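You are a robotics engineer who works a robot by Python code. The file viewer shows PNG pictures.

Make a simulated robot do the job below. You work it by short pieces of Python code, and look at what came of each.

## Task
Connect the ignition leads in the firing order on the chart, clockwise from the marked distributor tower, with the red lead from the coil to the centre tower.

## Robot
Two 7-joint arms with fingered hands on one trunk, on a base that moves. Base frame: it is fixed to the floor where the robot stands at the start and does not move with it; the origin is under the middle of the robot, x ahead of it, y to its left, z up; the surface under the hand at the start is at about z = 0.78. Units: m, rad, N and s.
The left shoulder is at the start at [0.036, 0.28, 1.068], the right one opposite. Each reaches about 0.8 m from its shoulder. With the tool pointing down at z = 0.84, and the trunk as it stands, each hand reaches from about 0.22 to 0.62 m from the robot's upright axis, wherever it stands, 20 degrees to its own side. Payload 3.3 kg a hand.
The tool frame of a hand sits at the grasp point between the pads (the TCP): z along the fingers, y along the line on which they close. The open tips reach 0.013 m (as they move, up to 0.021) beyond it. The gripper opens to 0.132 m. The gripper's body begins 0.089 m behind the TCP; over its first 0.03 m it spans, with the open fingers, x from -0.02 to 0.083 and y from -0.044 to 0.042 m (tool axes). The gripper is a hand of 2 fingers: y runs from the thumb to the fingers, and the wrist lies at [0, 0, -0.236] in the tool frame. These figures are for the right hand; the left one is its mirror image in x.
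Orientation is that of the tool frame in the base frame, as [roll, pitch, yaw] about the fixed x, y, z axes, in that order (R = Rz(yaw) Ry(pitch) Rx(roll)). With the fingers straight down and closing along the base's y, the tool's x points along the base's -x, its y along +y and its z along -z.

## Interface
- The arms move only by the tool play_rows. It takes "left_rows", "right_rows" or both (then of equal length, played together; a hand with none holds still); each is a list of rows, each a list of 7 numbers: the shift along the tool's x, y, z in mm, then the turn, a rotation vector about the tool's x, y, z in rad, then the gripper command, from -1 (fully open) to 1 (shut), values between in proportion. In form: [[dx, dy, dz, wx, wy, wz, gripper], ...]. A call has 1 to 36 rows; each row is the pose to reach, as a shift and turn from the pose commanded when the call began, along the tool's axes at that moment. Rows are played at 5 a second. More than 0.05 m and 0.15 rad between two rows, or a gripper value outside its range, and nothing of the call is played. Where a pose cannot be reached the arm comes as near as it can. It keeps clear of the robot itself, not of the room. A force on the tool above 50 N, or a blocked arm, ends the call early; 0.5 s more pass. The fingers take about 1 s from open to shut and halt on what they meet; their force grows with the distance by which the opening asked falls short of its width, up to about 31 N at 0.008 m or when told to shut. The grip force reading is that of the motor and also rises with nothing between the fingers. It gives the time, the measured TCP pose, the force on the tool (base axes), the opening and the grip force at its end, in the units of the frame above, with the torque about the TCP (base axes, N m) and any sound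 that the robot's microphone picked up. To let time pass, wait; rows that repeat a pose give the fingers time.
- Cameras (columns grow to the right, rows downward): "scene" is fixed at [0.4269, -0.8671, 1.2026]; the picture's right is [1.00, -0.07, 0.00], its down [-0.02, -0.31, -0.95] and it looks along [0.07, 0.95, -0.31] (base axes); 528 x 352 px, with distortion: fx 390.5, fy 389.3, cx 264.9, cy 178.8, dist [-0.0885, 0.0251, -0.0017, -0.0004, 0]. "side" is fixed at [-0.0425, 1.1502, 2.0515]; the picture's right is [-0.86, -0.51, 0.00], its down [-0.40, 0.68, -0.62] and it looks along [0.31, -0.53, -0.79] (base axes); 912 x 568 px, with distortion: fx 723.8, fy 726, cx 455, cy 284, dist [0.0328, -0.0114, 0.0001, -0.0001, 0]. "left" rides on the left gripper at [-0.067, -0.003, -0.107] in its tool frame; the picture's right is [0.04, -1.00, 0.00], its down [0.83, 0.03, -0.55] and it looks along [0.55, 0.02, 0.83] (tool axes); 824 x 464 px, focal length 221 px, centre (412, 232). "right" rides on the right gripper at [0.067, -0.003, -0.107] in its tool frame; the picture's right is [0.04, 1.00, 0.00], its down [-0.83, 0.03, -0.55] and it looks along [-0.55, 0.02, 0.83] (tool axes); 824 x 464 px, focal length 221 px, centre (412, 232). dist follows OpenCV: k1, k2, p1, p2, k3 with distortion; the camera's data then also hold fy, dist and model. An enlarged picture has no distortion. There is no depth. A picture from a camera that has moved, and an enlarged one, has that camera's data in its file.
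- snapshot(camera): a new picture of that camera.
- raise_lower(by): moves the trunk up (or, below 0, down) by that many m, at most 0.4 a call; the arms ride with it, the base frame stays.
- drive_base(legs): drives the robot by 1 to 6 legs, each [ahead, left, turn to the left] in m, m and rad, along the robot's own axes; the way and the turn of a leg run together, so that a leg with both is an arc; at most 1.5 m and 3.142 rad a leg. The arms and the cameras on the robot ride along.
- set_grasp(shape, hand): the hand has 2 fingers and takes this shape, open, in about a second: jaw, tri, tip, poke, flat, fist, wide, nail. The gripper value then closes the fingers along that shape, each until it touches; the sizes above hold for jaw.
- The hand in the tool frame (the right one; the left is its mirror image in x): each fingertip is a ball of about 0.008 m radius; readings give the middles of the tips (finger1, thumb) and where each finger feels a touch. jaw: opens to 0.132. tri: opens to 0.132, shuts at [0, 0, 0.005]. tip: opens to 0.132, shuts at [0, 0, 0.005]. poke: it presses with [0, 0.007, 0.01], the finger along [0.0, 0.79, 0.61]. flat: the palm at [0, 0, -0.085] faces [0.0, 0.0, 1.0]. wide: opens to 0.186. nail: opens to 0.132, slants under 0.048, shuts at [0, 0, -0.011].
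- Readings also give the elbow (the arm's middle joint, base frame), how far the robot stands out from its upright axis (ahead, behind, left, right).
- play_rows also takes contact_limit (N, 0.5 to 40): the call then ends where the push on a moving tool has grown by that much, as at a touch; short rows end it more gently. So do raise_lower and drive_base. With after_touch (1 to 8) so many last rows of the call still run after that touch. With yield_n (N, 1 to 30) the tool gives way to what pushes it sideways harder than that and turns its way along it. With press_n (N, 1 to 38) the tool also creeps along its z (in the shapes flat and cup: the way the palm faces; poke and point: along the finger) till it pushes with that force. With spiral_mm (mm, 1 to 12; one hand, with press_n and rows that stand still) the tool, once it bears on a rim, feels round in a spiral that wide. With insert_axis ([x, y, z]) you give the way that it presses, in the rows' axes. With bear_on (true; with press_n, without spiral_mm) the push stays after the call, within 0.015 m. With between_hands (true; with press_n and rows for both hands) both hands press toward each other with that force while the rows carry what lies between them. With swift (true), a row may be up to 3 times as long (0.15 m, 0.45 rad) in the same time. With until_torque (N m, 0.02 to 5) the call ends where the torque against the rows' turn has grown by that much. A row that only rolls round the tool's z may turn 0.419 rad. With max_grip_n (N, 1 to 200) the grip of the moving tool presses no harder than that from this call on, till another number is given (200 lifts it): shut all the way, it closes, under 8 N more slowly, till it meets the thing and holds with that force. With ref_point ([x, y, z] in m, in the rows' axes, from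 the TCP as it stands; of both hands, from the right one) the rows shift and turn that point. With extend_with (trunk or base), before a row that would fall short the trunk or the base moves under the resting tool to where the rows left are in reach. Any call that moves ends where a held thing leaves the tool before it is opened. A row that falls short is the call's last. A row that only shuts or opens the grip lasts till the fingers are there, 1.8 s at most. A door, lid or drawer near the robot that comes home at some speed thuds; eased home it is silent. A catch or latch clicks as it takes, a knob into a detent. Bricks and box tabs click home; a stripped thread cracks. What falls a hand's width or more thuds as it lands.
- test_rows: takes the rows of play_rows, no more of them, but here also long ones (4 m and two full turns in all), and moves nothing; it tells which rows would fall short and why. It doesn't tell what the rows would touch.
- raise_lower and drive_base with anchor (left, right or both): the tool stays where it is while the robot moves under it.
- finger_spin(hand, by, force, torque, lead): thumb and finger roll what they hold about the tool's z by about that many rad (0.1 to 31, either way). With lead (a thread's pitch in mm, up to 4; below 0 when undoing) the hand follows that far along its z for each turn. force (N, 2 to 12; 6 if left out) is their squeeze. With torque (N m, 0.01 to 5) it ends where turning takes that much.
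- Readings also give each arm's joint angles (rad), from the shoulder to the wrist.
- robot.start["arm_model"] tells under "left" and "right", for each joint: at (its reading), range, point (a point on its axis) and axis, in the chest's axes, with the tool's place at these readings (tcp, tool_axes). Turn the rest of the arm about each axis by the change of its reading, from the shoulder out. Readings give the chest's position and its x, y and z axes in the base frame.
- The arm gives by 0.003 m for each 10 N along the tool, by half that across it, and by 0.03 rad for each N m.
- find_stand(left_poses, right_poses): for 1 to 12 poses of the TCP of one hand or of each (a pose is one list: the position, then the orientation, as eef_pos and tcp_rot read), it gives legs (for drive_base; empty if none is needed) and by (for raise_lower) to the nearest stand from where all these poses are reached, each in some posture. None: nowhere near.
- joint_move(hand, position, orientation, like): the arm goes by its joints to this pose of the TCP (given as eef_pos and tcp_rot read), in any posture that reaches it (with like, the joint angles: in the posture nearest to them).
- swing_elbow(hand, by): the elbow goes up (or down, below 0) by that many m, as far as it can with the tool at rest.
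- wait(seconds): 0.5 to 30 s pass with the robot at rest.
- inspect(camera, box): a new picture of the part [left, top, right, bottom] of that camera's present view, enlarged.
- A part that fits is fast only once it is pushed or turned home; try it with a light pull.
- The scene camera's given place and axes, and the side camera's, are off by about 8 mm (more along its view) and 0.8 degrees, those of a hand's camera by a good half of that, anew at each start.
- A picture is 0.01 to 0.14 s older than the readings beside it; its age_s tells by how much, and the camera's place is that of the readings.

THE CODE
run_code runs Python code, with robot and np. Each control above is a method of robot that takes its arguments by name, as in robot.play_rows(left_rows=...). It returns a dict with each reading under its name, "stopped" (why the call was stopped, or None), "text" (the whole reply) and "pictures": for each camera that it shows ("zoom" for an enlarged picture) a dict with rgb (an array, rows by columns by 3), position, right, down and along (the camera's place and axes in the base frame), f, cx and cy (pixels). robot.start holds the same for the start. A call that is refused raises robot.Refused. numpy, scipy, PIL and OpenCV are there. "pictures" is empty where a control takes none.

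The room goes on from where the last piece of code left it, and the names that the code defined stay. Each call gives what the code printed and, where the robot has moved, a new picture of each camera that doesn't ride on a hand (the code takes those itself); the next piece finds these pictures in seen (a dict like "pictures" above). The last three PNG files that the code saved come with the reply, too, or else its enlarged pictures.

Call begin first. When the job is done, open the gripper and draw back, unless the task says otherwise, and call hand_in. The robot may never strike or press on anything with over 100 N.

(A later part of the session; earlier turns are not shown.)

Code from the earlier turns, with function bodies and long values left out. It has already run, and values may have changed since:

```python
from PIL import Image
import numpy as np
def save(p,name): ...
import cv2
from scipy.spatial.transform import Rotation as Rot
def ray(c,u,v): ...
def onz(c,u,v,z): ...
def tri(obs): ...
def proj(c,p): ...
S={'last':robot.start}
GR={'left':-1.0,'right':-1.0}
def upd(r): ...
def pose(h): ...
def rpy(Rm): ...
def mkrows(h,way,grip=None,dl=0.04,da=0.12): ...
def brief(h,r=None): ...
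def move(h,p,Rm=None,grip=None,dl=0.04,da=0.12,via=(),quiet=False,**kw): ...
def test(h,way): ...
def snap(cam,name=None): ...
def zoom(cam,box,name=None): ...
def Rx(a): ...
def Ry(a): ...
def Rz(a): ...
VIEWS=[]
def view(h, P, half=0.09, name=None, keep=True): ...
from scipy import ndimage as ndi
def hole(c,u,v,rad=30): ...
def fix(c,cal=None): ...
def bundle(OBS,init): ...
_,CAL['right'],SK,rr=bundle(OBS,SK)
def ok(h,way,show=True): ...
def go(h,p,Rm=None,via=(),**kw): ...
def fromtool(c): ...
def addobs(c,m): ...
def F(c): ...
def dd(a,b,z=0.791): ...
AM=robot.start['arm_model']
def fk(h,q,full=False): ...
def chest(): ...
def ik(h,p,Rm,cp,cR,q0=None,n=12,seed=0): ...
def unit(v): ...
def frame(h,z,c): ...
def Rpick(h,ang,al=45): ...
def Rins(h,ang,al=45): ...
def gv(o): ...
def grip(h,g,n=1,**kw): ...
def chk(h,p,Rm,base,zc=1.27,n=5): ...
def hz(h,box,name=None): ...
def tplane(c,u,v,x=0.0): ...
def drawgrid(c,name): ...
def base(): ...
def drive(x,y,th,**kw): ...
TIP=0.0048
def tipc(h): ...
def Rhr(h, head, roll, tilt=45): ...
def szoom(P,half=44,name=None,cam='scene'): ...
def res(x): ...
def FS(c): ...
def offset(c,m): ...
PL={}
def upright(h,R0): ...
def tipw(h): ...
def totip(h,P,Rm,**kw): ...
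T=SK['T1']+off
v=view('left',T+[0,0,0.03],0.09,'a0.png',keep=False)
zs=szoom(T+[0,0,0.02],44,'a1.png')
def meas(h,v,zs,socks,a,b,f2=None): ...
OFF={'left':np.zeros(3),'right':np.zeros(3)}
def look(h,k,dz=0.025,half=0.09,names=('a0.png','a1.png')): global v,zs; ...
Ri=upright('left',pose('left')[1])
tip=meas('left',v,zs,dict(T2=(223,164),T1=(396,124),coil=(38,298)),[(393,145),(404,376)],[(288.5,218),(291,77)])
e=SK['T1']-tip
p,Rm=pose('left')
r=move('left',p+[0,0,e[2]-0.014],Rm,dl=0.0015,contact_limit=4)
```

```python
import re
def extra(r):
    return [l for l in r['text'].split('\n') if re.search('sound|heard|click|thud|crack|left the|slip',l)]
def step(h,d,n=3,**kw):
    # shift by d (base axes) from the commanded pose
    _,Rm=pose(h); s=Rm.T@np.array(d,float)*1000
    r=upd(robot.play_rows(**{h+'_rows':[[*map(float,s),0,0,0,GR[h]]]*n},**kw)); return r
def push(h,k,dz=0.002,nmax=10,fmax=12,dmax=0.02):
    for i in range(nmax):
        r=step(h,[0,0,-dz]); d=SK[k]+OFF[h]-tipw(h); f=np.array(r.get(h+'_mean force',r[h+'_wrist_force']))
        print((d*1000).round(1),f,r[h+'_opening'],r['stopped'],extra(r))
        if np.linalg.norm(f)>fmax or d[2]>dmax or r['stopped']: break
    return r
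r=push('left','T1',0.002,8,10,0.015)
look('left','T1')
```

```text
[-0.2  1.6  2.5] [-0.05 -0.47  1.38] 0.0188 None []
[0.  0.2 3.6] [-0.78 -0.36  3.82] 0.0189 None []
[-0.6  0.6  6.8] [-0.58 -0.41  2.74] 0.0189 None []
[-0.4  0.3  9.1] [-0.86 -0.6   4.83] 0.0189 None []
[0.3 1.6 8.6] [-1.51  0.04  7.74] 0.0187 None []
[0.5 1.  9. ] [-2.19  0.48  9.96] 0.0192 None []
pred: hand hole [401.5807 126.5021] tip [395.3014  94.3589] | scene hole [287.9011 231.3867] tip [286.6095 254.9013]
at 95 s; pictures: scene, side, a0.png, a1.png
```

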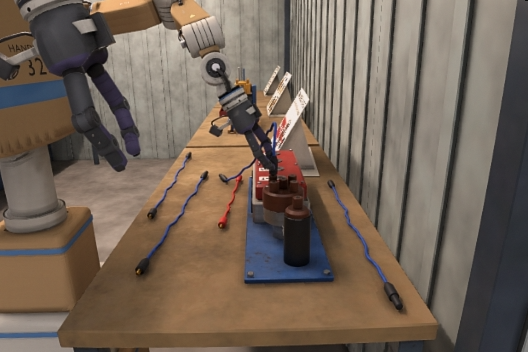

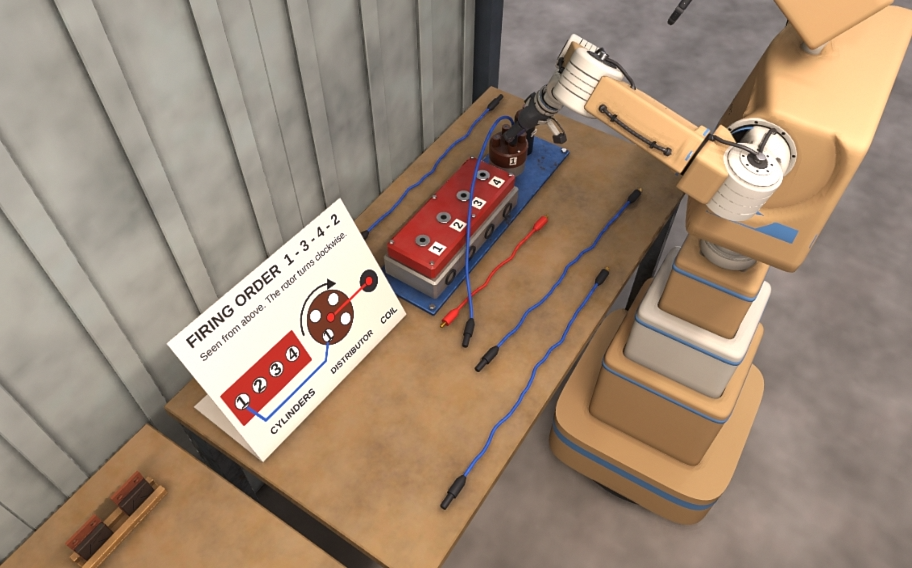

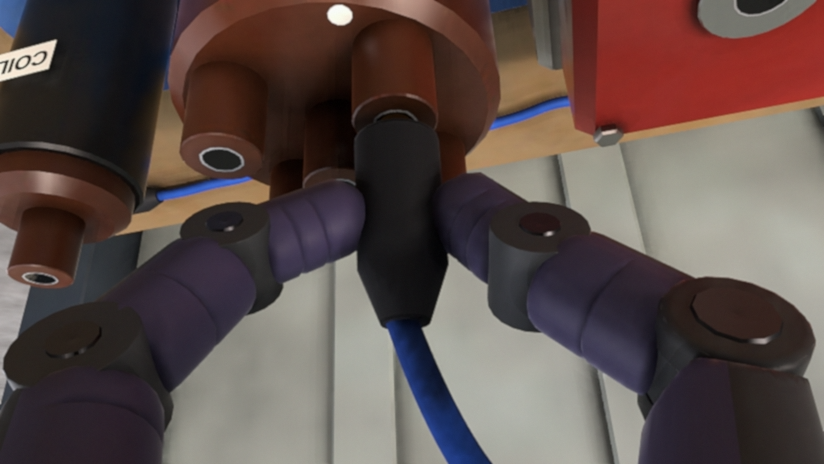

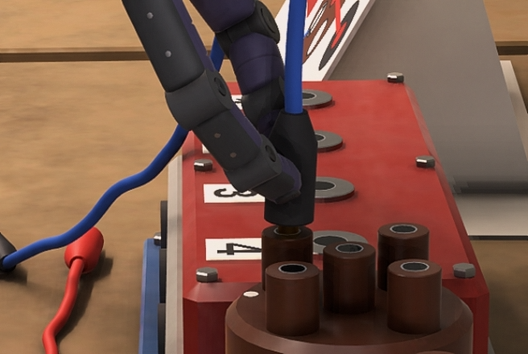

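```python
r=push('left','T1',0.002,6,20,0.016)
print(r['text'][-300:])
look('left','T1')
```

```text
[0.4 1.1 9.5] [-2.92  0.76 12.67] 0.0191 None []
[-1.3  1.7 10.7] [-3.28  0.98 15.88] 0.0192 None []
[ 0.4  1.6 15. ] [-2.26  0.64 11.71] 0.0192 None ['heard: snap']
[ 0.3  1.7 15.2] [-2.95  1.3  14.4 ] 0.0192 None []
[ 1.1 -0.3 16. ] [-2.96  2.05 19.24] 0.0193 None []
[ 1.2 -0.3 16.4] [-4.59  2.   23.2 ] 0.0197 None []
: [4.363, -4.014]
trunk travel left (down, up): [-0.547, 0.214]
robot x, y, heading: [-0.0315, -0.0591, 0.002]
stands out: [0.543, 0.305, 0.338, 0.614]
chest position: [-0.028, -0.0605, 1.2674]
chest axes: [[0.9999, 0.0001, -0.0109], [-0.0001, 1.0, 0.0008], [0.0109, -0.0008, 0.9999]]
stops so far: 1
pred: hand hole [407.9701 137.0677] tip [404.7634  76.1819] | scene hole [287.9011 231.3867] tip [284.5975 272.4762]
at 99 s; pictures: scene, side, a0.png, a1.png
```

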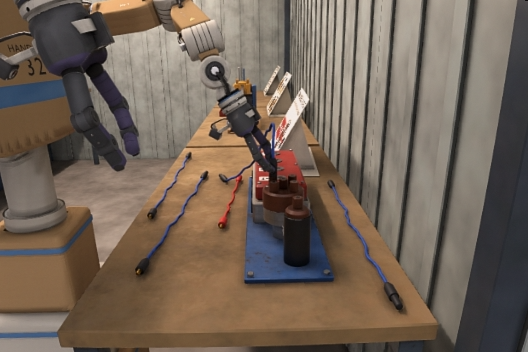

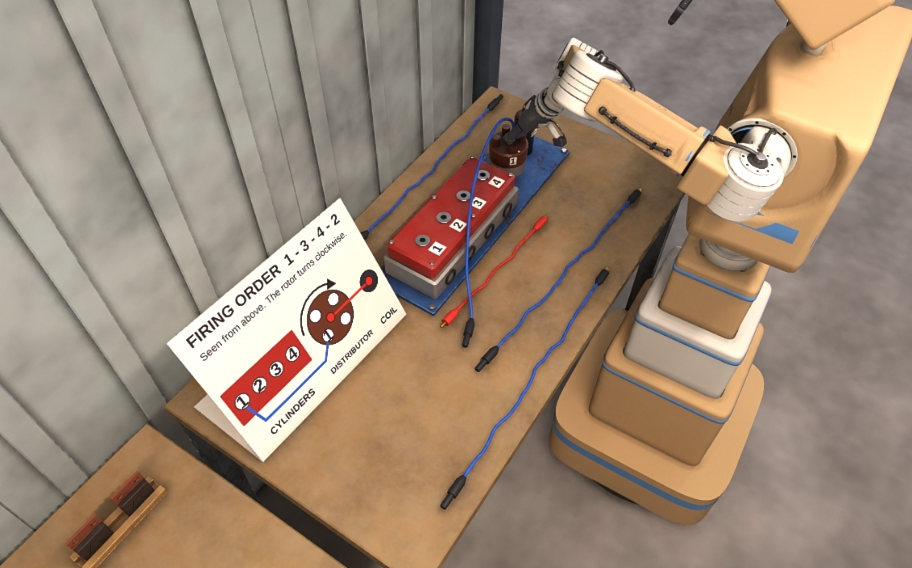

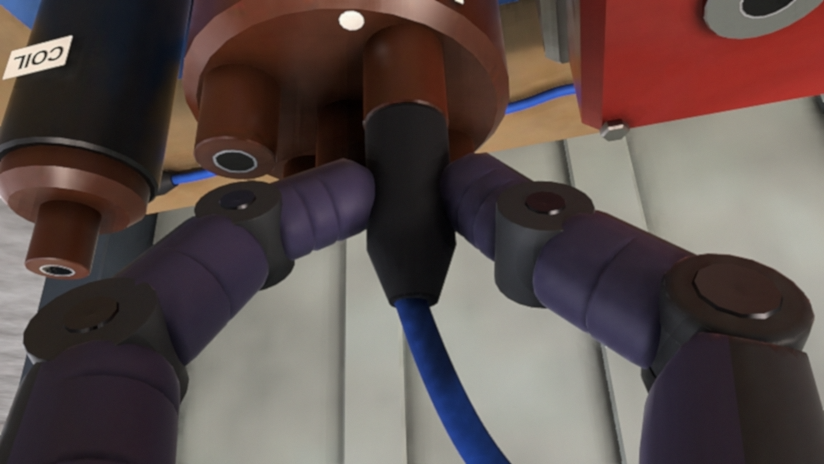

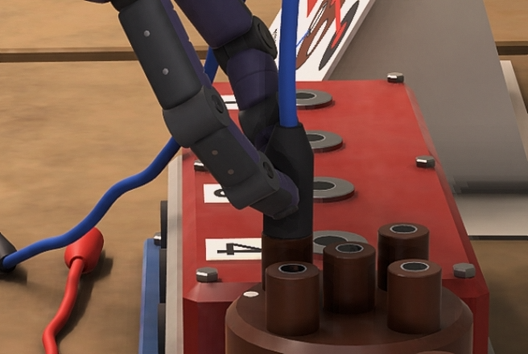

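```python
def unload(h,k,target=-2.5):
    for i in range(14):
        f=S['last'].get(h+'_mean force',S['last'][h+'_wrist_force'])[2]
        if f<target: break
        dz=float(np.clip((f-target)/2.2*0.001*0.7,0.0012,0.004))
        r=step(h,[0,0,dz]); print(((SK[k]+OFF[h]-tipw(h))*1000).round(1),r.get(h+'_mean force'),extra(r))
        if (SK[k]+OFF[h]-tipw(h))[2]<SEAT-0.004: break
SEAT=0.014
unload('left','T1')
step('left',[0,0,-0.001])
grip('left',gv(0.036),2)
p,Rm=pose('left')
back=-unit([Rm[0,2],Rm[1,2],0])
go('left',p+back*0.10+[0,-0.02,0.03],Rm,via=[(p+back*0.03+[0,0,0.005],Rm)],dl=0.012)
szoom(SK['T1']+[0,0,0.03],70,'a1.png')
snap('left','a0.png')
```

```text
[ 1.4 -0.4 16. ] [-3.04, 1.49, 15.91] []
[ 1.7 -0.4 15.5] [-2.57, 0.15, 7.22] []
[ 0.4  0.4 14.8] [-3.12, 0.03, 2.03] []
[ 0.3  0.4 14.5] [-3.18, 0.4, -1.3] []
[ 0.2  0.3 14.3] [-2.8, 0.06, -3.42] []
left t 104.5 pos [0.4949, -0.0299, 0.9533] rot [-3.107, -0.527, -0.282] F [0.1, 0.2, 0.2] T [0.0, -0.03, -0.02] open 0.0369 gf 0.1 stop None
  tips [[-0.0008, 0.0264, 0.0052], [-0.0007, -0.0256, 0.0035]]
left t 106.9 pos [0.3975, -0.029, 0.985] rot [-3.107, -0.529, -0.282] F [0.1, 0.1, 0.3] T [0.02, -0.02, -0.02] open 0.0371 gf 0.1 stop None
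at 107 s; pictures: scene, side, a1.png, a0.png
```

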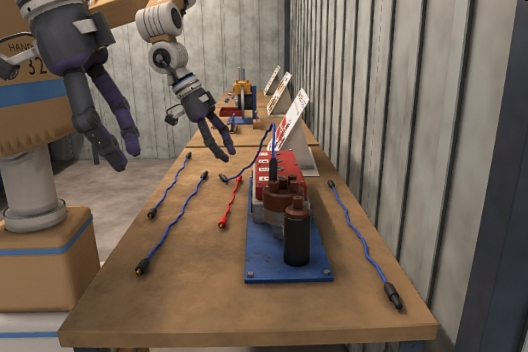

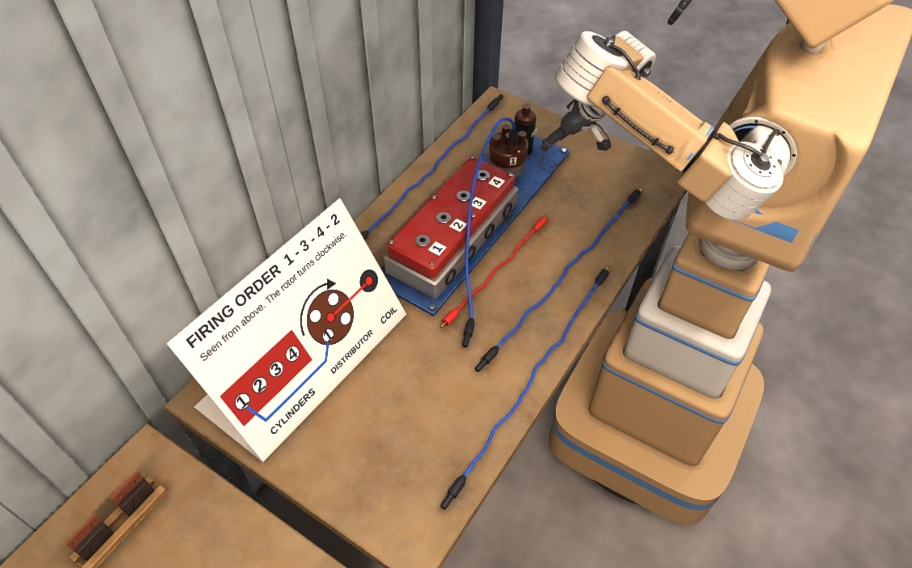

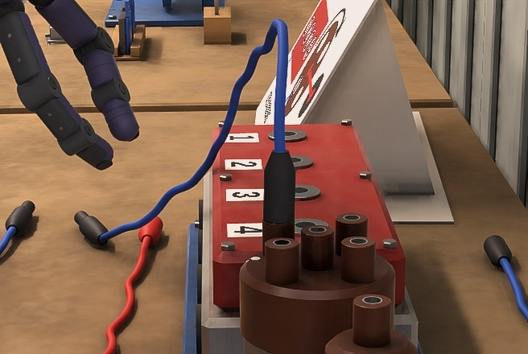

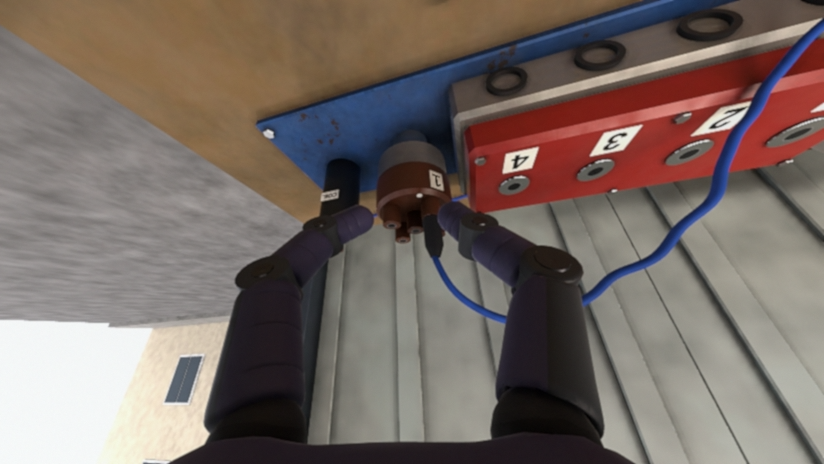

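```python
fa,fb=F(VIEWS[6]),F(VIEWS[10])
print(tri([(fa,605,392),(fb,812,158)]),tri([(fa,535,391),(fb,718,208)]))
print(onz(fa,605,392,0.792),onz(fa,535,391,0.792),onz(fa,400,438,0.783))
fb=F(VIEWS[4]); print('b4 plug',onz(fb,224,382,0.792),onz(fb,307,359,0.792),'corner',onz(fb,236,425,0.783))
for al in (35,45):
 for zc in (1.15,1.25):
  for b in [(0.03,0.25,45),(0.03,0.3,60),(0.03,0.2,60),(0.03,0.3,75),(0.05,0.15,60)]:
    print(al,zc,b,chk('right',[0.712,0.27,0.795],Rpick('right',87,al),b,zc,3),'|',chk('right',SK['T3']+[0,0,0.025],Rins('right',110,al),b,zc,3))
```

```text
(array([0.7135, 0.32  , 0.7914]), [0.6, 0.6]) (array([0.7085, 0.2668, 0.7942]), [0.3, 0.3])
[0.7137 0.3201 0.792 ] [0.7099 0.2672 0.792 ] [0.7607 0.1629 0.783 ]
b4 plug [ 0.682 -0.335  0.792] [ 0.6859 -0.2672  0.792 ] corner [ 0.7342 -0.3672  0.783 ]
35 1.15 (0.03, 0.25, 45) ('0.38', array([ 1.05,  1.04, -1.05,  0.97, -1.09,  0.24,  2.26]), array([0.52, 0.01, 1.08])) | ('0.50', array([ 0.51,  2.04, -1.64,  1.36,  0.6 ,  1.51, -0.38]), array([ 0.4 , -0.16,  1.24]))
35 1.15 (0.03, 0.3, 60) ('0.41', array([ 1.15,  1.71, -1.73,  1.45, -0.5 ,  0.49,  2.6 ]), array([0.53, 0.02, 1.15])) | ('0.20', array([ 0.97,  2.23, -2.22,  1.05,  0.03,  1.81, -1.06]), array([ 0.42, -0.07,  1.23]))
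35 1.15 (0.03, 0.2, 60) ('0.35', array([ 0.69,  1.49, -1.06,  1.41, -0.67,  0.31,  2.66]), array([ 0.55, -0.03,  1.12])) | ('0.24', array([ 0.78,  2.32, -2.03,  1.53,  0.35,  1.46, -0.68]), array([ 0.42, -0.15,  1.27]))
35 1.15 (0.03, 0.3, 75) ('0.36', array([ 1.75,  2.21, -1.98,  1.42, -0.93,  0.44,  2.23]), array([0.51, 0.04, 1.11])) | None
35 1.15 (0.05, 0.15, 60) ('0.36', array([ 0.55,  1.35, -0.72,  1.44, -0.85,  0.13,  2.64]), array([ 0.58, -0.06,  1.09])) | ('0.31', array([ 0.44,  2.25, -2.08,  1.73,  0.98,  1.22, -0.37]), array([ 0.47, -0.16,  1.29]))
35 1.25 (0.03, 0.25, 45) ('0.44', array([ 0.99,  0.79, -1.22,  0.48, -0.91,  0.44,  2.05]), array([0.51, 0.07, 1.13])) | ('0.60', array([ 0.65,  1.82, -1.85,  1.24,  0.34,  1.41, -0.72]), array([ 0.42, -0.16,  1.28]))
35 1.25 (0.03, 0.3, 60) ('0.52', array([-0.18,  1.16,  0.02,  1.  , -0.95,  0.31,  2.02]), array([0.52, 0.05, 1.13])) | None
35 1.25 (0.03, 0.2, 60) ('0.56', array([ 0.26,  1.1 , -0.37,  1.  , -0.9 ,  0.17,  2.17]), array([0.54, 0.01, 1.12])) | ('0.37', array([ 1.09,  2.14, -2.2 ,  1.4 , -0.26,  1.35, -1.22]), array([ 0.44, -0.16,  1.3 ]))
35 1.25 (0.03, 0.3, 75) ('0.27', array([ 2.33,  2.24, -2.3 ,  0.99, -1.12,  0.27,  1.8 ]), array([0.51, 0.08, 1.12])) | None
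35 1.25 (0.05, 0.15, 60) ('0.44', array([ 0.3 ,  0.94, -0.17,  1.03, -1.03, -0.09,  2.1 ]), array([ 0.54, -0.02,  1.09])) | ('0.34', array([ 0.81,  2.1 , -2.23,  1.65,  0.42,  1.14, -0.79]), array([ 0.48, -0.19,  1.32]))
45 1.15 (0.03, 0.25, 45) ('0.47', array([ 0.84,  1.07, -0.84,  0.97, -1.  ,  0.36,  2.18]), array([ 0.51, -0.01,  1.06])) | ('0.40', array([ 0.14,  2.17, -1.52,  1.5 ,  0.75,  1.3 , -0.37]), array([ 0.41, -0.13,  1.29]))
45 1.15 (0.03, 0.3, 60) ('0.35', array([ 1.35,  1.73, -2.08,  1.39, -0.17,  0.63,  2.66]), array([0.52, 0.01, 1.14])) | ('0.25', array([ 0.77,  2.31, -2.17,  1.25,  0.31,  1.59, -0.85]), array([ 0.41, -0.06,  1.27]))
45 1.15 (0.03, 0.2, 60) ('0.44', array([-0.13,  1.16,  0.23,  1.29, -1.03,  0.2 ,  2.25]), array([ 0.52, -0.04,  1.04])) | ('0.23', array([ 0.44,  2.34, -2.01,  1.65,  0.69,  1.27, -0.54]), array([ 0.44, -0.11,  1.31]))
45 1.15 (0.03, 0.3, 75) ('0.33', array([ 1.76,  2.24, -2.1 ,  1.34, -0.74,  0.65,  2.2 ]), array([0.5 , 0.03, 1.1 ])) | ('0.00', array([ 1.13,  2.5 , -2.57,  0.89,  0.29,  1.83, -0.97]), array([ 0.43, -0.01,  1.22]))
45 1.15 (0.05, 0.15, 60) ('0.42', array([ 0.03,  1.09,  0.13,  1.37, -1.04,  0.04,  2.32]), array([ 0.54, -0.07,  1.02])) | ('0.20', array([ 0.17,  2.36, -1.94,  1.88,  0.85,  1.07, -0.53]), array([ 0.48, -0.12,  1.33]))
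45 1.25 (0.03, 0.25, 45) ('0.41', array([ 0.9 ,  0.81, -1.24,  0.44, -0.74,  0.68,  2.09]), array([0.51, 0.06, 1.12])) | None
45 1.25 (0.03, 0.3, 60) ('0.59', array([-0.17,  1.12, -0.02,  0.85, -0.88,  0.55,  1.91]), array([0.51, 0.05, 1.12])) | None
45 1.25 (0.03, 0.2, 60) ('0.69', array([ 0.17,  1.16, -0.57,  1.02, -0.54,  0.46,  2.31]), array([ 0.53, -0.01,  1.13])) | ('0.38', array([ 0.6 ,  2.1 , -2.19,  1.56,  0.56,  1.11, -0.73]), array([ 0.47, -0.13,  1.34]))
45 1.25 (0.03, 0.3, 75) ('0.39', array([-0.75,  0.93,  0.71,  0.76, -1.08,  0.58,  1.66]), array([0.52, 0.1 , 1.12])) | None
45 1.25 (0.05, 0.15, 60) ('0.54', array([ 0.17,  0.92, -0.07,  1.  , -0.93,  0.1 ,  2.  ]), array([ 0.53, -0.04,  1.08])) | ('0.52', array([ 0.13,  2.04, -1.99,  1.77,  0.88,  0.87, -0.63]), array([ 0.53, -0.13,  1.36]))
at 107 s; pictures: none, as the robot has not moved
```

```python
z=zoom('scene',[0,60,240,352],'a0.png')
z2=zoom('side',[480,150,880,550],'a1.png')
```

```text
at 107 s; pictures: a0.png, a1.png
```

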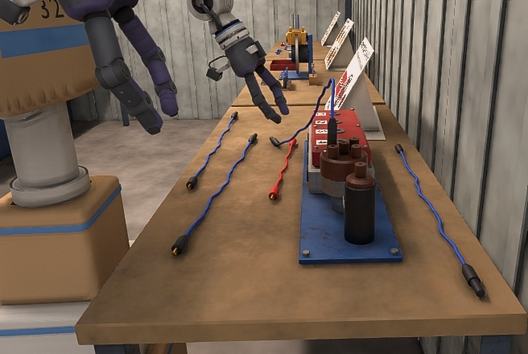

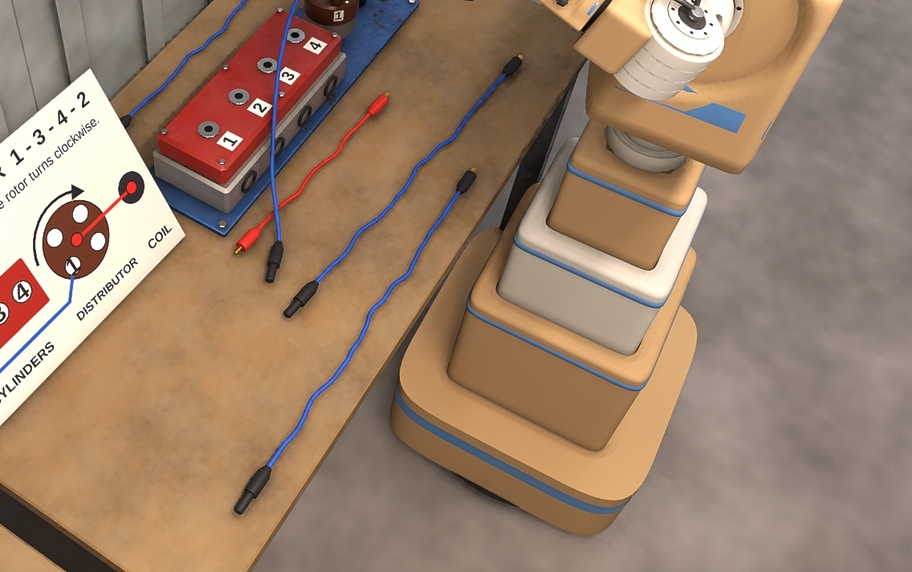

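```python
go('left',[0.30,0.15,1.12],Rins('left',-15,55),via=[([0.33,-0.02,1.06],None)])
go('right',[0.32,-0.36,1.18],Rins('right',15,50))
drive(0.0,0.25,0)
drive(0.0,0.25,55)
print(S['last']['text'])
```

```text
left hand would fall short: row 4 (row 4: joint 4 at its end (1 is at the shoulder); short by 0.083 m and 0.035 rad; the last pose is in reach with the trunk moved by -0.1 m; with extend_with the robot looks for a place from which the rows are in reach)
left fingertips at the last pose, as now bent (base frame): [[0.298, 0.125, 1.116], [0.311, 0.175, 1.117]]
Traceback (most recent call last):
  File "code35", line 2, in <module>
    go('left',[0.30,0.15,1.12],Rins('left',-15,55),via=[([0.33,-0.02,1.06],None)])
    ~~^^^^^^^^^^^^^^^^^^^^^^^^^^^^^^^^^^^^^^^^^^^^^^^^^^^^^^^^^^^^^^^^^^^^^^^^^^^^
  File "code10", line 9, in go
    if not ok(h,list(via)+[(p,Rm)]): raise RuntimeError('not reachable')
                                     ^^^^^^^^^^^^^^^^^^^^^^^^^^^^^^^^^^^
RuntimeError: not reachable
at 107 s; pictures: scene, side
```

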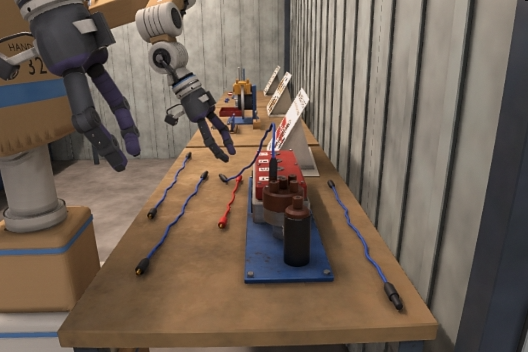

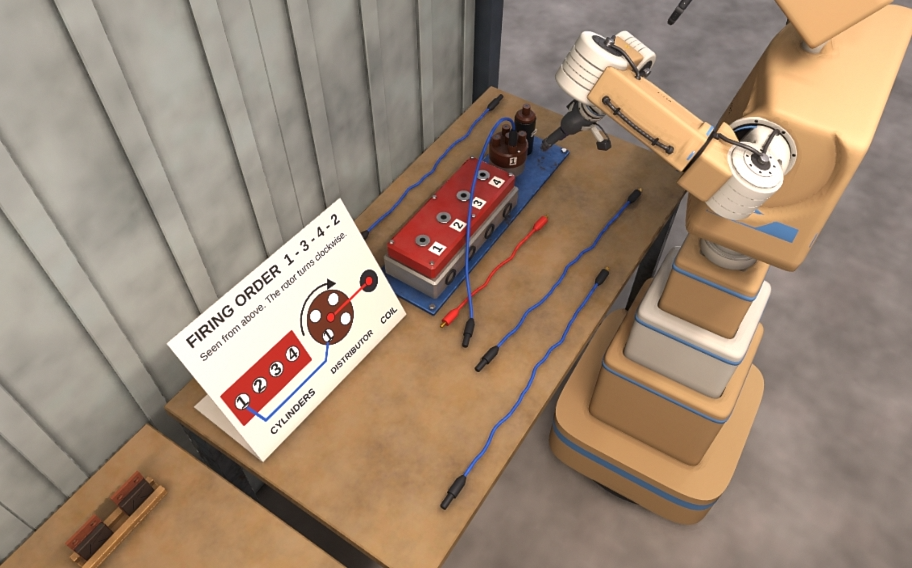

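```python
go('left',[0.40,0.12,1.17],Rins('left',-35,50),via=[([0.39,-0.02,1.12],None)])
go('right',[0.40,-0.28,1.19],Rins('right',35,50))
drive(0.0,0.25,0)
drive(0.0,0.25,55)
print(S['last']['text'])
```

```text
left t 109.0 pos [0.4012, 0.1208, 1.1694] rot [3.14, -0.698, -0.619] F [0.1, -0.3, -0.2] T [0.0, 0.02, -0.02] open 0.0371 gf 0.1 stop None
right t 110.6 pos [0.3984, -0.2787, 1.1895] rot [-3.137, 0.696, -2.525] F [0.0, -1.0, -0.7] T [-0.07, 0.0, 0.0] open 0.0412 gf 0.0 stop None
base [0.0031, 0.2494, 0.001] stop None L [0.4337, 0.428, 1.1703] R [0.4299, 0.0291, 1.1905]
base [0.0002, 0.2516, 0.965] stop None L [0.0967, 0.7073, 1.1701] R [0.4236, 0.4762, 1.1896]
time: 116.0
left_eef_pos: [0.0967, 0.7073, 1.1701]
left_tcp_rot: [3.141, -0.695, 0.351]
left_wrist_force: [-1.1, 0.0, -0.6]
left_ft_torque: [0.02, -0.01, 0.02]
left_opening: 0.0371
left_finger_force: 0.1
left_shape: jaw
left_fingertips: [[-0.0008, 0.0264, 0.0052], [-0.0007, -0.0256, 0.0035]]
left_joint angles: [2.244, 0.841, -1.78, 2.213, -1.045, 0.019, 0.857]
left_elbow: [-0.2827, 0.6808, 1.3952]
right_eef_pos: [0.4236, 0.4762, 1.1896]
right_tcp_rot: [-3.138, 0.698, -1.557]
right_wrist_force: [0.5, 0.0, 0.4]
right_ft_torque: [0.01, -0.01, 0.04]
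right_opening: 0.0412
right_finger_force: 0.1
right_shape: jaw
right_fingertips: [[-0.0003, 0.0267, 0.0046], [-0.0003, -0.029, 0.0044]]
right_joint angles: [2.473, 0.939, -2.0, 2.204, -0.958, 0.143, 0.764]
right_elbow: [0.4982, 0.0896, 1.4087]
trunk travel left (down, up): [-0.547, 0.213]
robot x, y, heading: [0.0002, 0.2516, 0.965]
stands out: [0.463, 0.307, 0.544, 0.569]
chest position: [0.002, 0.2524, 1.2674]
chest axes: [[0.5677, 0.8232, -0.0124], [-0.8232, 0.5677, 0.0], [0.007, 0.0102, 0.9999]]
stops so far: 1
at 116 s; pictures: scene, side
```

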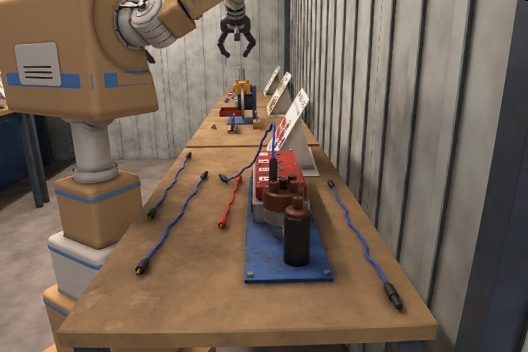

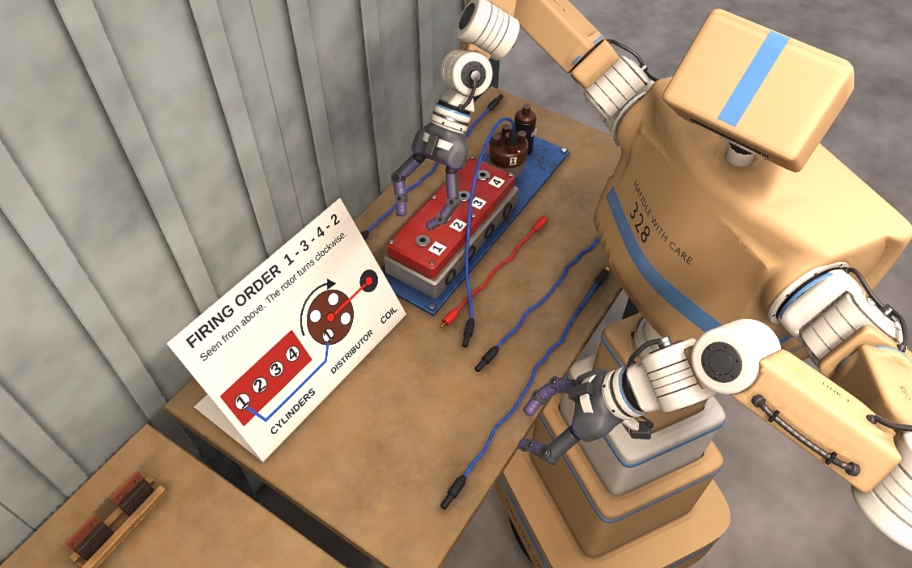

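```python
def fam(h,p,Rm,n=40):
    cp,cR=chest(); rg=np.array(AM[h]['range']); mid=rg.mean(1); hw=(rg[:,1]-rg[:,0])/2
    pt=cR.T@(np.array(p)-cp); Rt=cR.T@Rm; rs=np.random.RandomState(1); out=[]
    for k in range(n):
        q=mid+hw*rs.uniform(-.8,.8,7)
        for it in range(50):
            P,RR,pts,axs=fk(h,q,True)
            e=np.r_[pt-P,0.3*Rot.from_matrix(Rt@RR.T).as_rotvec()]
            if np.linalg.norm(e)<5e-4: break
            J=np.vstack([np.cross(axs,P-pts).T,0.3*axs.T]); dq=J.T@np.linalg.solve(J@J.T+1e-4*np.eye(6),e)
            dq*=min(1,0.5/np.abs(dq).max()); q=np.clip(q+dq,rg[:,0],rg[:,1])
        if np.linalg.norm(e)<0.002: out.append((cp+cR@pts[3],q,(hw-np.abs(q-mid)).min()))
    out.sort(key=lambda x:-x[0][2]); return out
Rp=Rpick('right',86,42)
for p in ([0.70,0.26,1.0],[0.711,0.282,0.795]):
    print(p)
    for e,q,m in fam('right',p,Rp)[:30:3]: print(e.round(2),q.round(2),round(m,2))
way=[([0.60,0.33,1.17],Rhr('right',88,-150,42)),([0.68,0.28,1.10],Rhr('right',87,-90,42)),([0.70,0.26,1.0],Rhr('right',86,-30,42)),([0.70,0.26,0.92],Rp),([0.711,0.282,0.795],Rp)]
print(ok('right',way))
```

```text
[0.7, 0.26, 1.0]
[0.52 0.06 1.36] [-0.73  2.16 -0.64  1.39  0.76  0.52 -2.79] 0.21
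[0.51 0.02 1.36] [-0.53  2.04 -0.54  1.44  0.4   0.59 -3.  ] 0.0
[ 0.5  -0.01  1.33] [-0.29  1.88 -0.42  1.46 -0.08  0.62  3.  ] 0.0
[ 0.5  -0.04  1.27] [ 0.25  1.62 -0.47  1.4  -0.73  0.53  2.62] 0.38
[ 0.5  -0.04  1.26] [-1.15  1.56  1.02  1.37 -0.84  0.49  2.55] 0.0
[ 0.5  -0.03  1.22] [ 0.08  1.4   0.09  1.28 -1.18  0.32  2.35] 0.29
[0.711, 0.282, 0.795]
[0.51 0.07 1.15] [ 0.87  1.07 -1.91  0.7   0.19  0.71  2.97] 0.03
[0.51 0.06 1.15] [ 0.74  1.07 -1.4   0.68 -0.3   0.71  2.52] 0.48
[0.51 0.08 1.14] [ 0.9   1.01 -2.19  0.59  0.51  0.69 -3.  ] 0.0
[0.5  0.07 1.14] [ 0.7   1.02 -1.18  0.57 -0.55  0.69  2.28] 0.54
[0.5  0.1  1.13] [ 0.77  0.92 -1.08  0.33 -0.77  0.72  2.03] 0.3
[0.5  0.08 1.13] [ 0.86  0.96 -2.29  0.46  0.69  0.69 -2.81] 0.19
[0.49 0.08 1.11] [ 0.63  0.75  1.17  0.06 -0.75 -0.98  0.43] 0.02
[0.47 0.17 1.09] [ 0.81  0.45  1.5   0.61  0.48 -1.4  -0.79] 0.58
[0.47 0.1  1.08] [ 0.66  0.79 -2.02  0.03  0.74  0.93 -2.73] 0.0
right hand would fall short: row 13, 14 (row 13: joint 3, 7 at its end (1 is at the shoulder); short by 0.004 m and 0.541 rad; another posture of the arm reaches the last pose; with extend_with the robot looks for a place from which the rows are in reach)
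right fingertips at the last pose, as now bent (base frame): [[0.738, 0.282, 0.792], [0.683, 0.285, 0.792]]
False
at 116 s; pictures: scene, side
```

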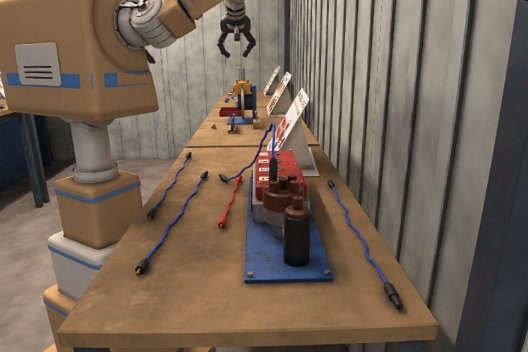

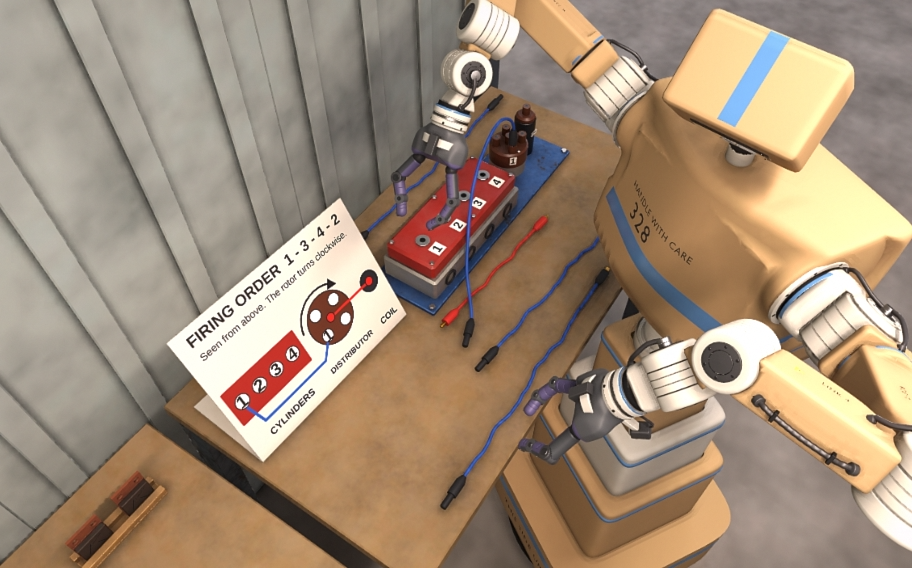

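```python
def fullc(v):
    d=dict(v['full']); d['tool']=v['tool']; d['hand']=v['hand']; return d
def sample(c,P):
    f=F(c); q=P-f['position']; z=q@f['along']
    u=f['cx']+f['f']*(q@f['right'])/z; w=f['cy']+f['f']*(q@f['down'])/z
    return cv2.remap(c['rgb'],u.astype(np.float32),w.astype(np.float32),cv2.INTER_LINEAR)
ys=np.arange(-0.3,0.4,0.001); zs_=np.arange(0.95,0.78,-0.001)
Y,ZZ=np.meshgrid(ys,zs_)
ims=[]
vs=[fullc(VIEWS[i]) for i in (2,6,8,9)]
def prof(c,xw):
    P=np.dstack([xw+0.047*Y,Y,ZZ]); im=sample(c,P).astype(float)
    good=(np.abs(im[...,0]-im[...,2])<22)&(im.mean(2)>70)&(im[...,1]>=im[...,2]-3)
    g=im.mean(2); d=np.abs(np.diff(g,axis=1))*(good[:,1:]&good[:,:-1])
    return ndi.gaussian_filter1d(d.sum(0)/np.maximum(30,good[:,1:].sum(0)),1.5),im
for xw in np.arange(0.76,0.90,0.01):
    ps=[prof(c,xw)[0] for c in vs]; C=np.corrcoef(ps); print(round(xw,2),C[np.triu_indices(4,1)].round(2))
Image.fromarray(np.vstack([prof(c,0.80)[1] for c in vs]).astype(np.uint8)).save('a0.png')
snap('right','a1.png')
```

```text
0.76 [-0.06 -0.08  0.07 -0.21  0.23 -0.13]
0.77 [-0.25 -0.04 -0.01 -0.1   0.29 -0.16]
0.78 [-0.21 -0.04 -0.13  0.05  0.35 -0.11]
0.79 [-0.13  0.05 -0.13  0.12  0.39 -0.02]
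0.8 [-0.    0.2  -0.08  0.17  0.53  0.06]
0.81 [0.02 0.44 0.02 0.27 0.67 0.19]
0.82 [0.23 0.53 0.35 0.41 0.69 0.37]
0.83 [0.38 0.41 0.29 0.44 0.57 0.38]
0.84 [0.35 0.28 0.18 0.3  0.44 0.16]
0.85 [ 0.11  0.18 -0.09  0.16  0.3  -0.05]
0.86 [-0.12  0.11 -0.13  0.02  0.19 -0.1 ]
0.87 [-0.16  0.07 -0.08 -0.05  0.1  -0.12]
0.88 [-0.15  0.04 -0.05 -0.07  0.03 -0.16]
0.89 [-0.15  0.04  0.14 -0.1  -0.01 -0.2 ]
0.9 [-0.05  0.03  0.08 -0.13 -0.04 -0.21]
at 116 s; pictures: a0.png, a1.png
```

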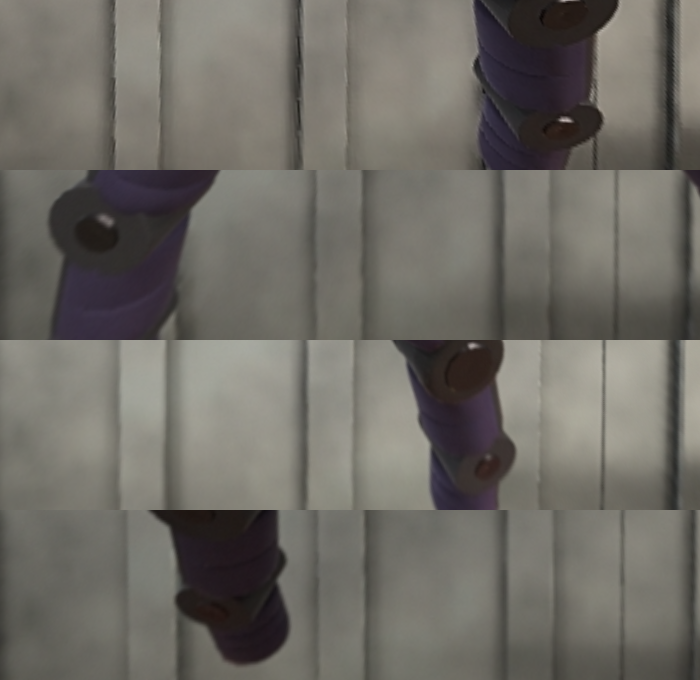

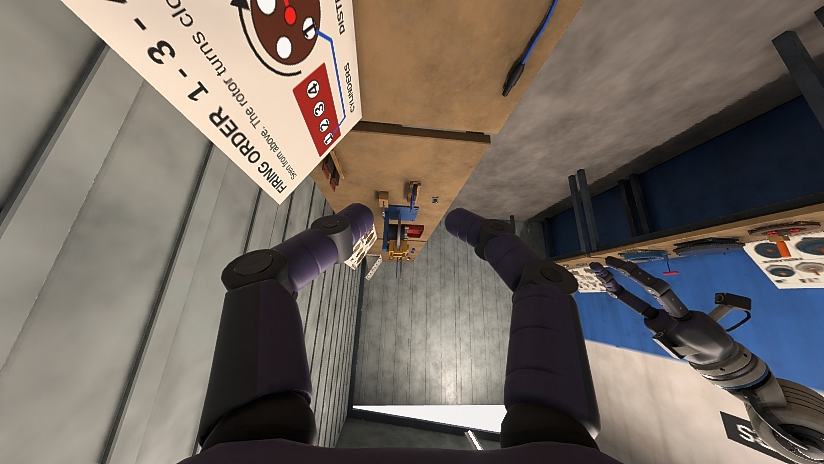

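```python
def joints(h): print(h,S['last'][h+'_joint angles'],'elbow',S['last'][h+'_elbow'])
go('right',[0.66,0.26,1.08],Rhr('right',86,-70,42),via=[([0.58,0.33,1.17],Rhr('right',88,-160,42)),([0.64,0.27,1.14],Rhr('right',87,-120,42))])
joints('right')
way=[([0.69,0.26,1.0],Rhr('right',86,-35,42)),([0.705,0.26,0.92],Rp),([0.711,0.282,0.795],Rp)]
print(ok('right',way))
```

```text
right t 120.4 pos [0.6588, 0.2587, 1.0804] rot [2.445, -0.233, 2.801] F [0.3, 0.1, -0.6] T [0.02, 0.02, 0.01] open 0.0412 gf 0.1 stop None
right [2.26, 1.702, -1.93, 1.607, -1.267, 0.326, 1.408] elbow [0.4794, -0.0621, 1.2531]
True
at 120 s; pictures: scene, side
```

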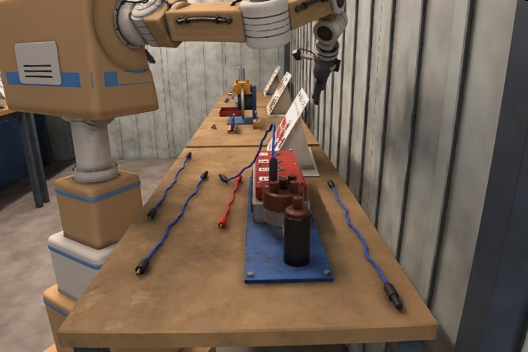

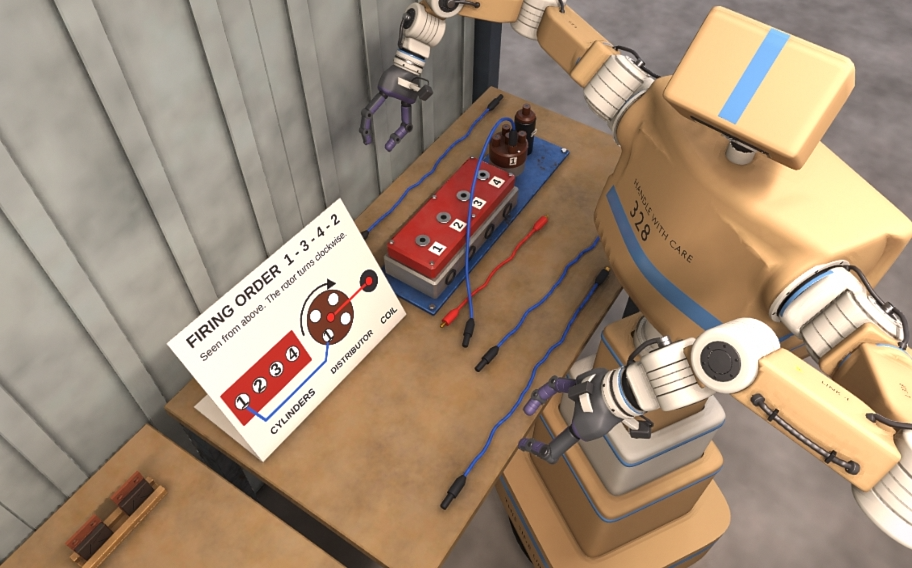

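```python
go('right',[0.709,0.275,0.86],Rp,via=way[:2],dl=0.025,grip=gv(0.04))
joints('right')
v=view('right',[0.711,0.286,0.792],0.08,'a0.png',keep=False); save(v['full'],'a1.png')
```

```text
right t 124.5 pos [0.7112, 0.2765, 0.8594] rot [3.13, -0.732, 1.511] F [0.3, -0.4, 0.4] T [0.01, -0.01, 0.0] open 0.0412 gf 0.2 stop None
right [1.297, 1.304, -2.161, 1.091, 0.005, 0.604, 2.876] elbow [0.5208, 0.0279, 1.2183]
at 125 s; pictures: scene, side, a0.png, a1.png
```

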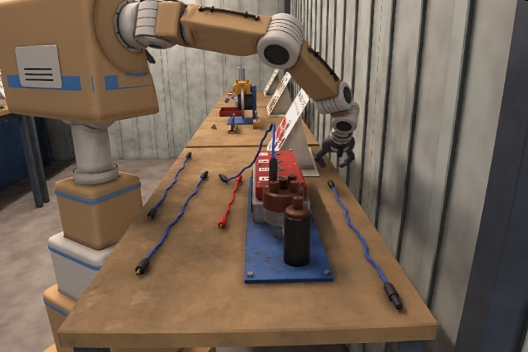

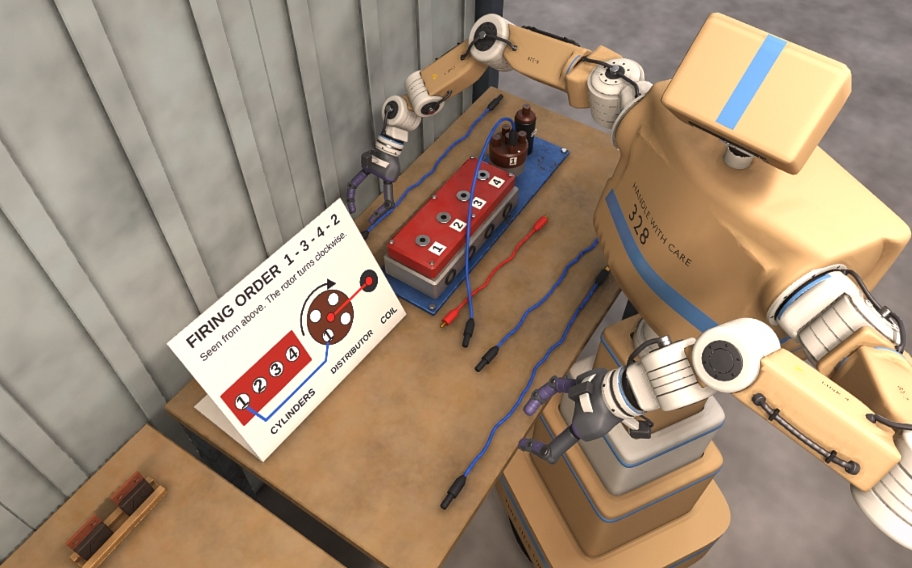

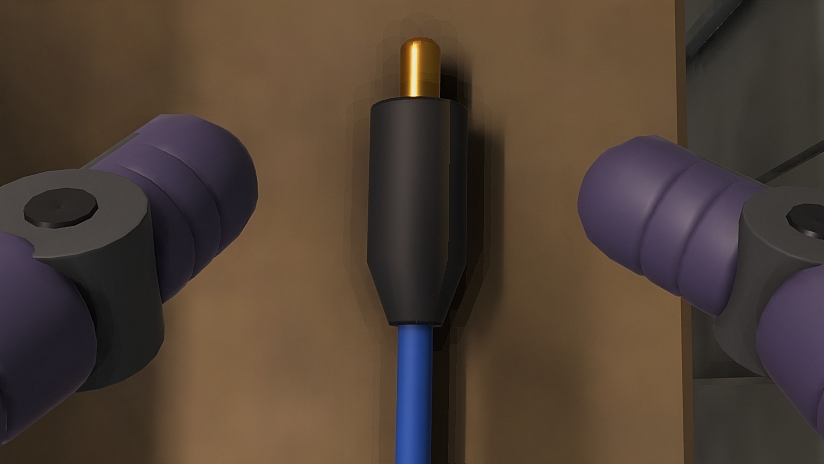

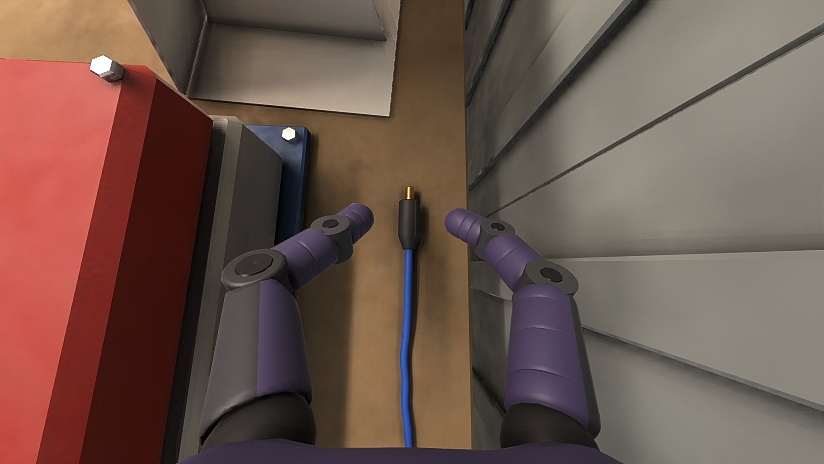

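```python
ZB=0.7918
def aim(h,v,face,ex,al,back=0.020,zb=None):
    zb=ZB if zb is None else zb
    f=F(v); A=onz(f,*face,zb);B=onz(f,*ex,zb); t=unit(A-B); hd=np.degrees(np.arctan2(t[1],t[0]))
    print('face',A,'exit',B,'len',np.linalg.norm(A-B),'heading',hd)
    return A-t*back,Rpick(h,hd,al)
def descend(h,G,Rp):
    go(h,G+[0,0,0.012]-Rp[:,2]*TIP,Rp,dl=0.015)
    for i in range(2):
        r=move(h,G+[0,0,-0.007]-Rp[:,2]*TIP,Rp,dl=0.002,contact_limit=3.5)
        print('tipc',tipc(h),'err',(tipc(h)-G)*1000)
        if tipc(h)[2]<G[2]+0.004: break
    return view(h,tipc(h),0.07,'a0.png',keep=False)
G,Rp=aim('right',v,(420,106),(415,323),42)
v=descend('right',G,Rp); joints('right')
```

```text
face [0.7141 0.3105 0.7918] exit [0.712  0.2693 0.7918] len 0.04131835642646055 heading 86.98231346119218
right t 125.8 pos [0.713, 0.2876, 0.8085] rot [-3.131, -0.741, 1.51] F [0.0, 0.1, -1.0] T [0.01, 0.0, -0.01] open 0.0412 gf 0.1 stop None
right t 128.4 pos [0.713, 0.2882, 0.7952] rot [3.141, -0.732, 1.518] F [0.2, -0.2, 2.2] T [0.02, 0.02, 0.02] open 0.0382 gf 0.0 stop stopped in row 11 (right hand): the force on the tool changed by as much as was asked; the commanded pose now lies on the row's line, as far along as the tool got
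tipc [0.7132 0.2914 0.7916] err [ 0.0775  0.84   -0.1704]
right [0.852, 1.072, -1.74, 0.707, -0.007, 0.728, 2.798] elbow [0.5112, 0.068, 1.1501]
at 128 s; pictures: scene, side, a0.png
```

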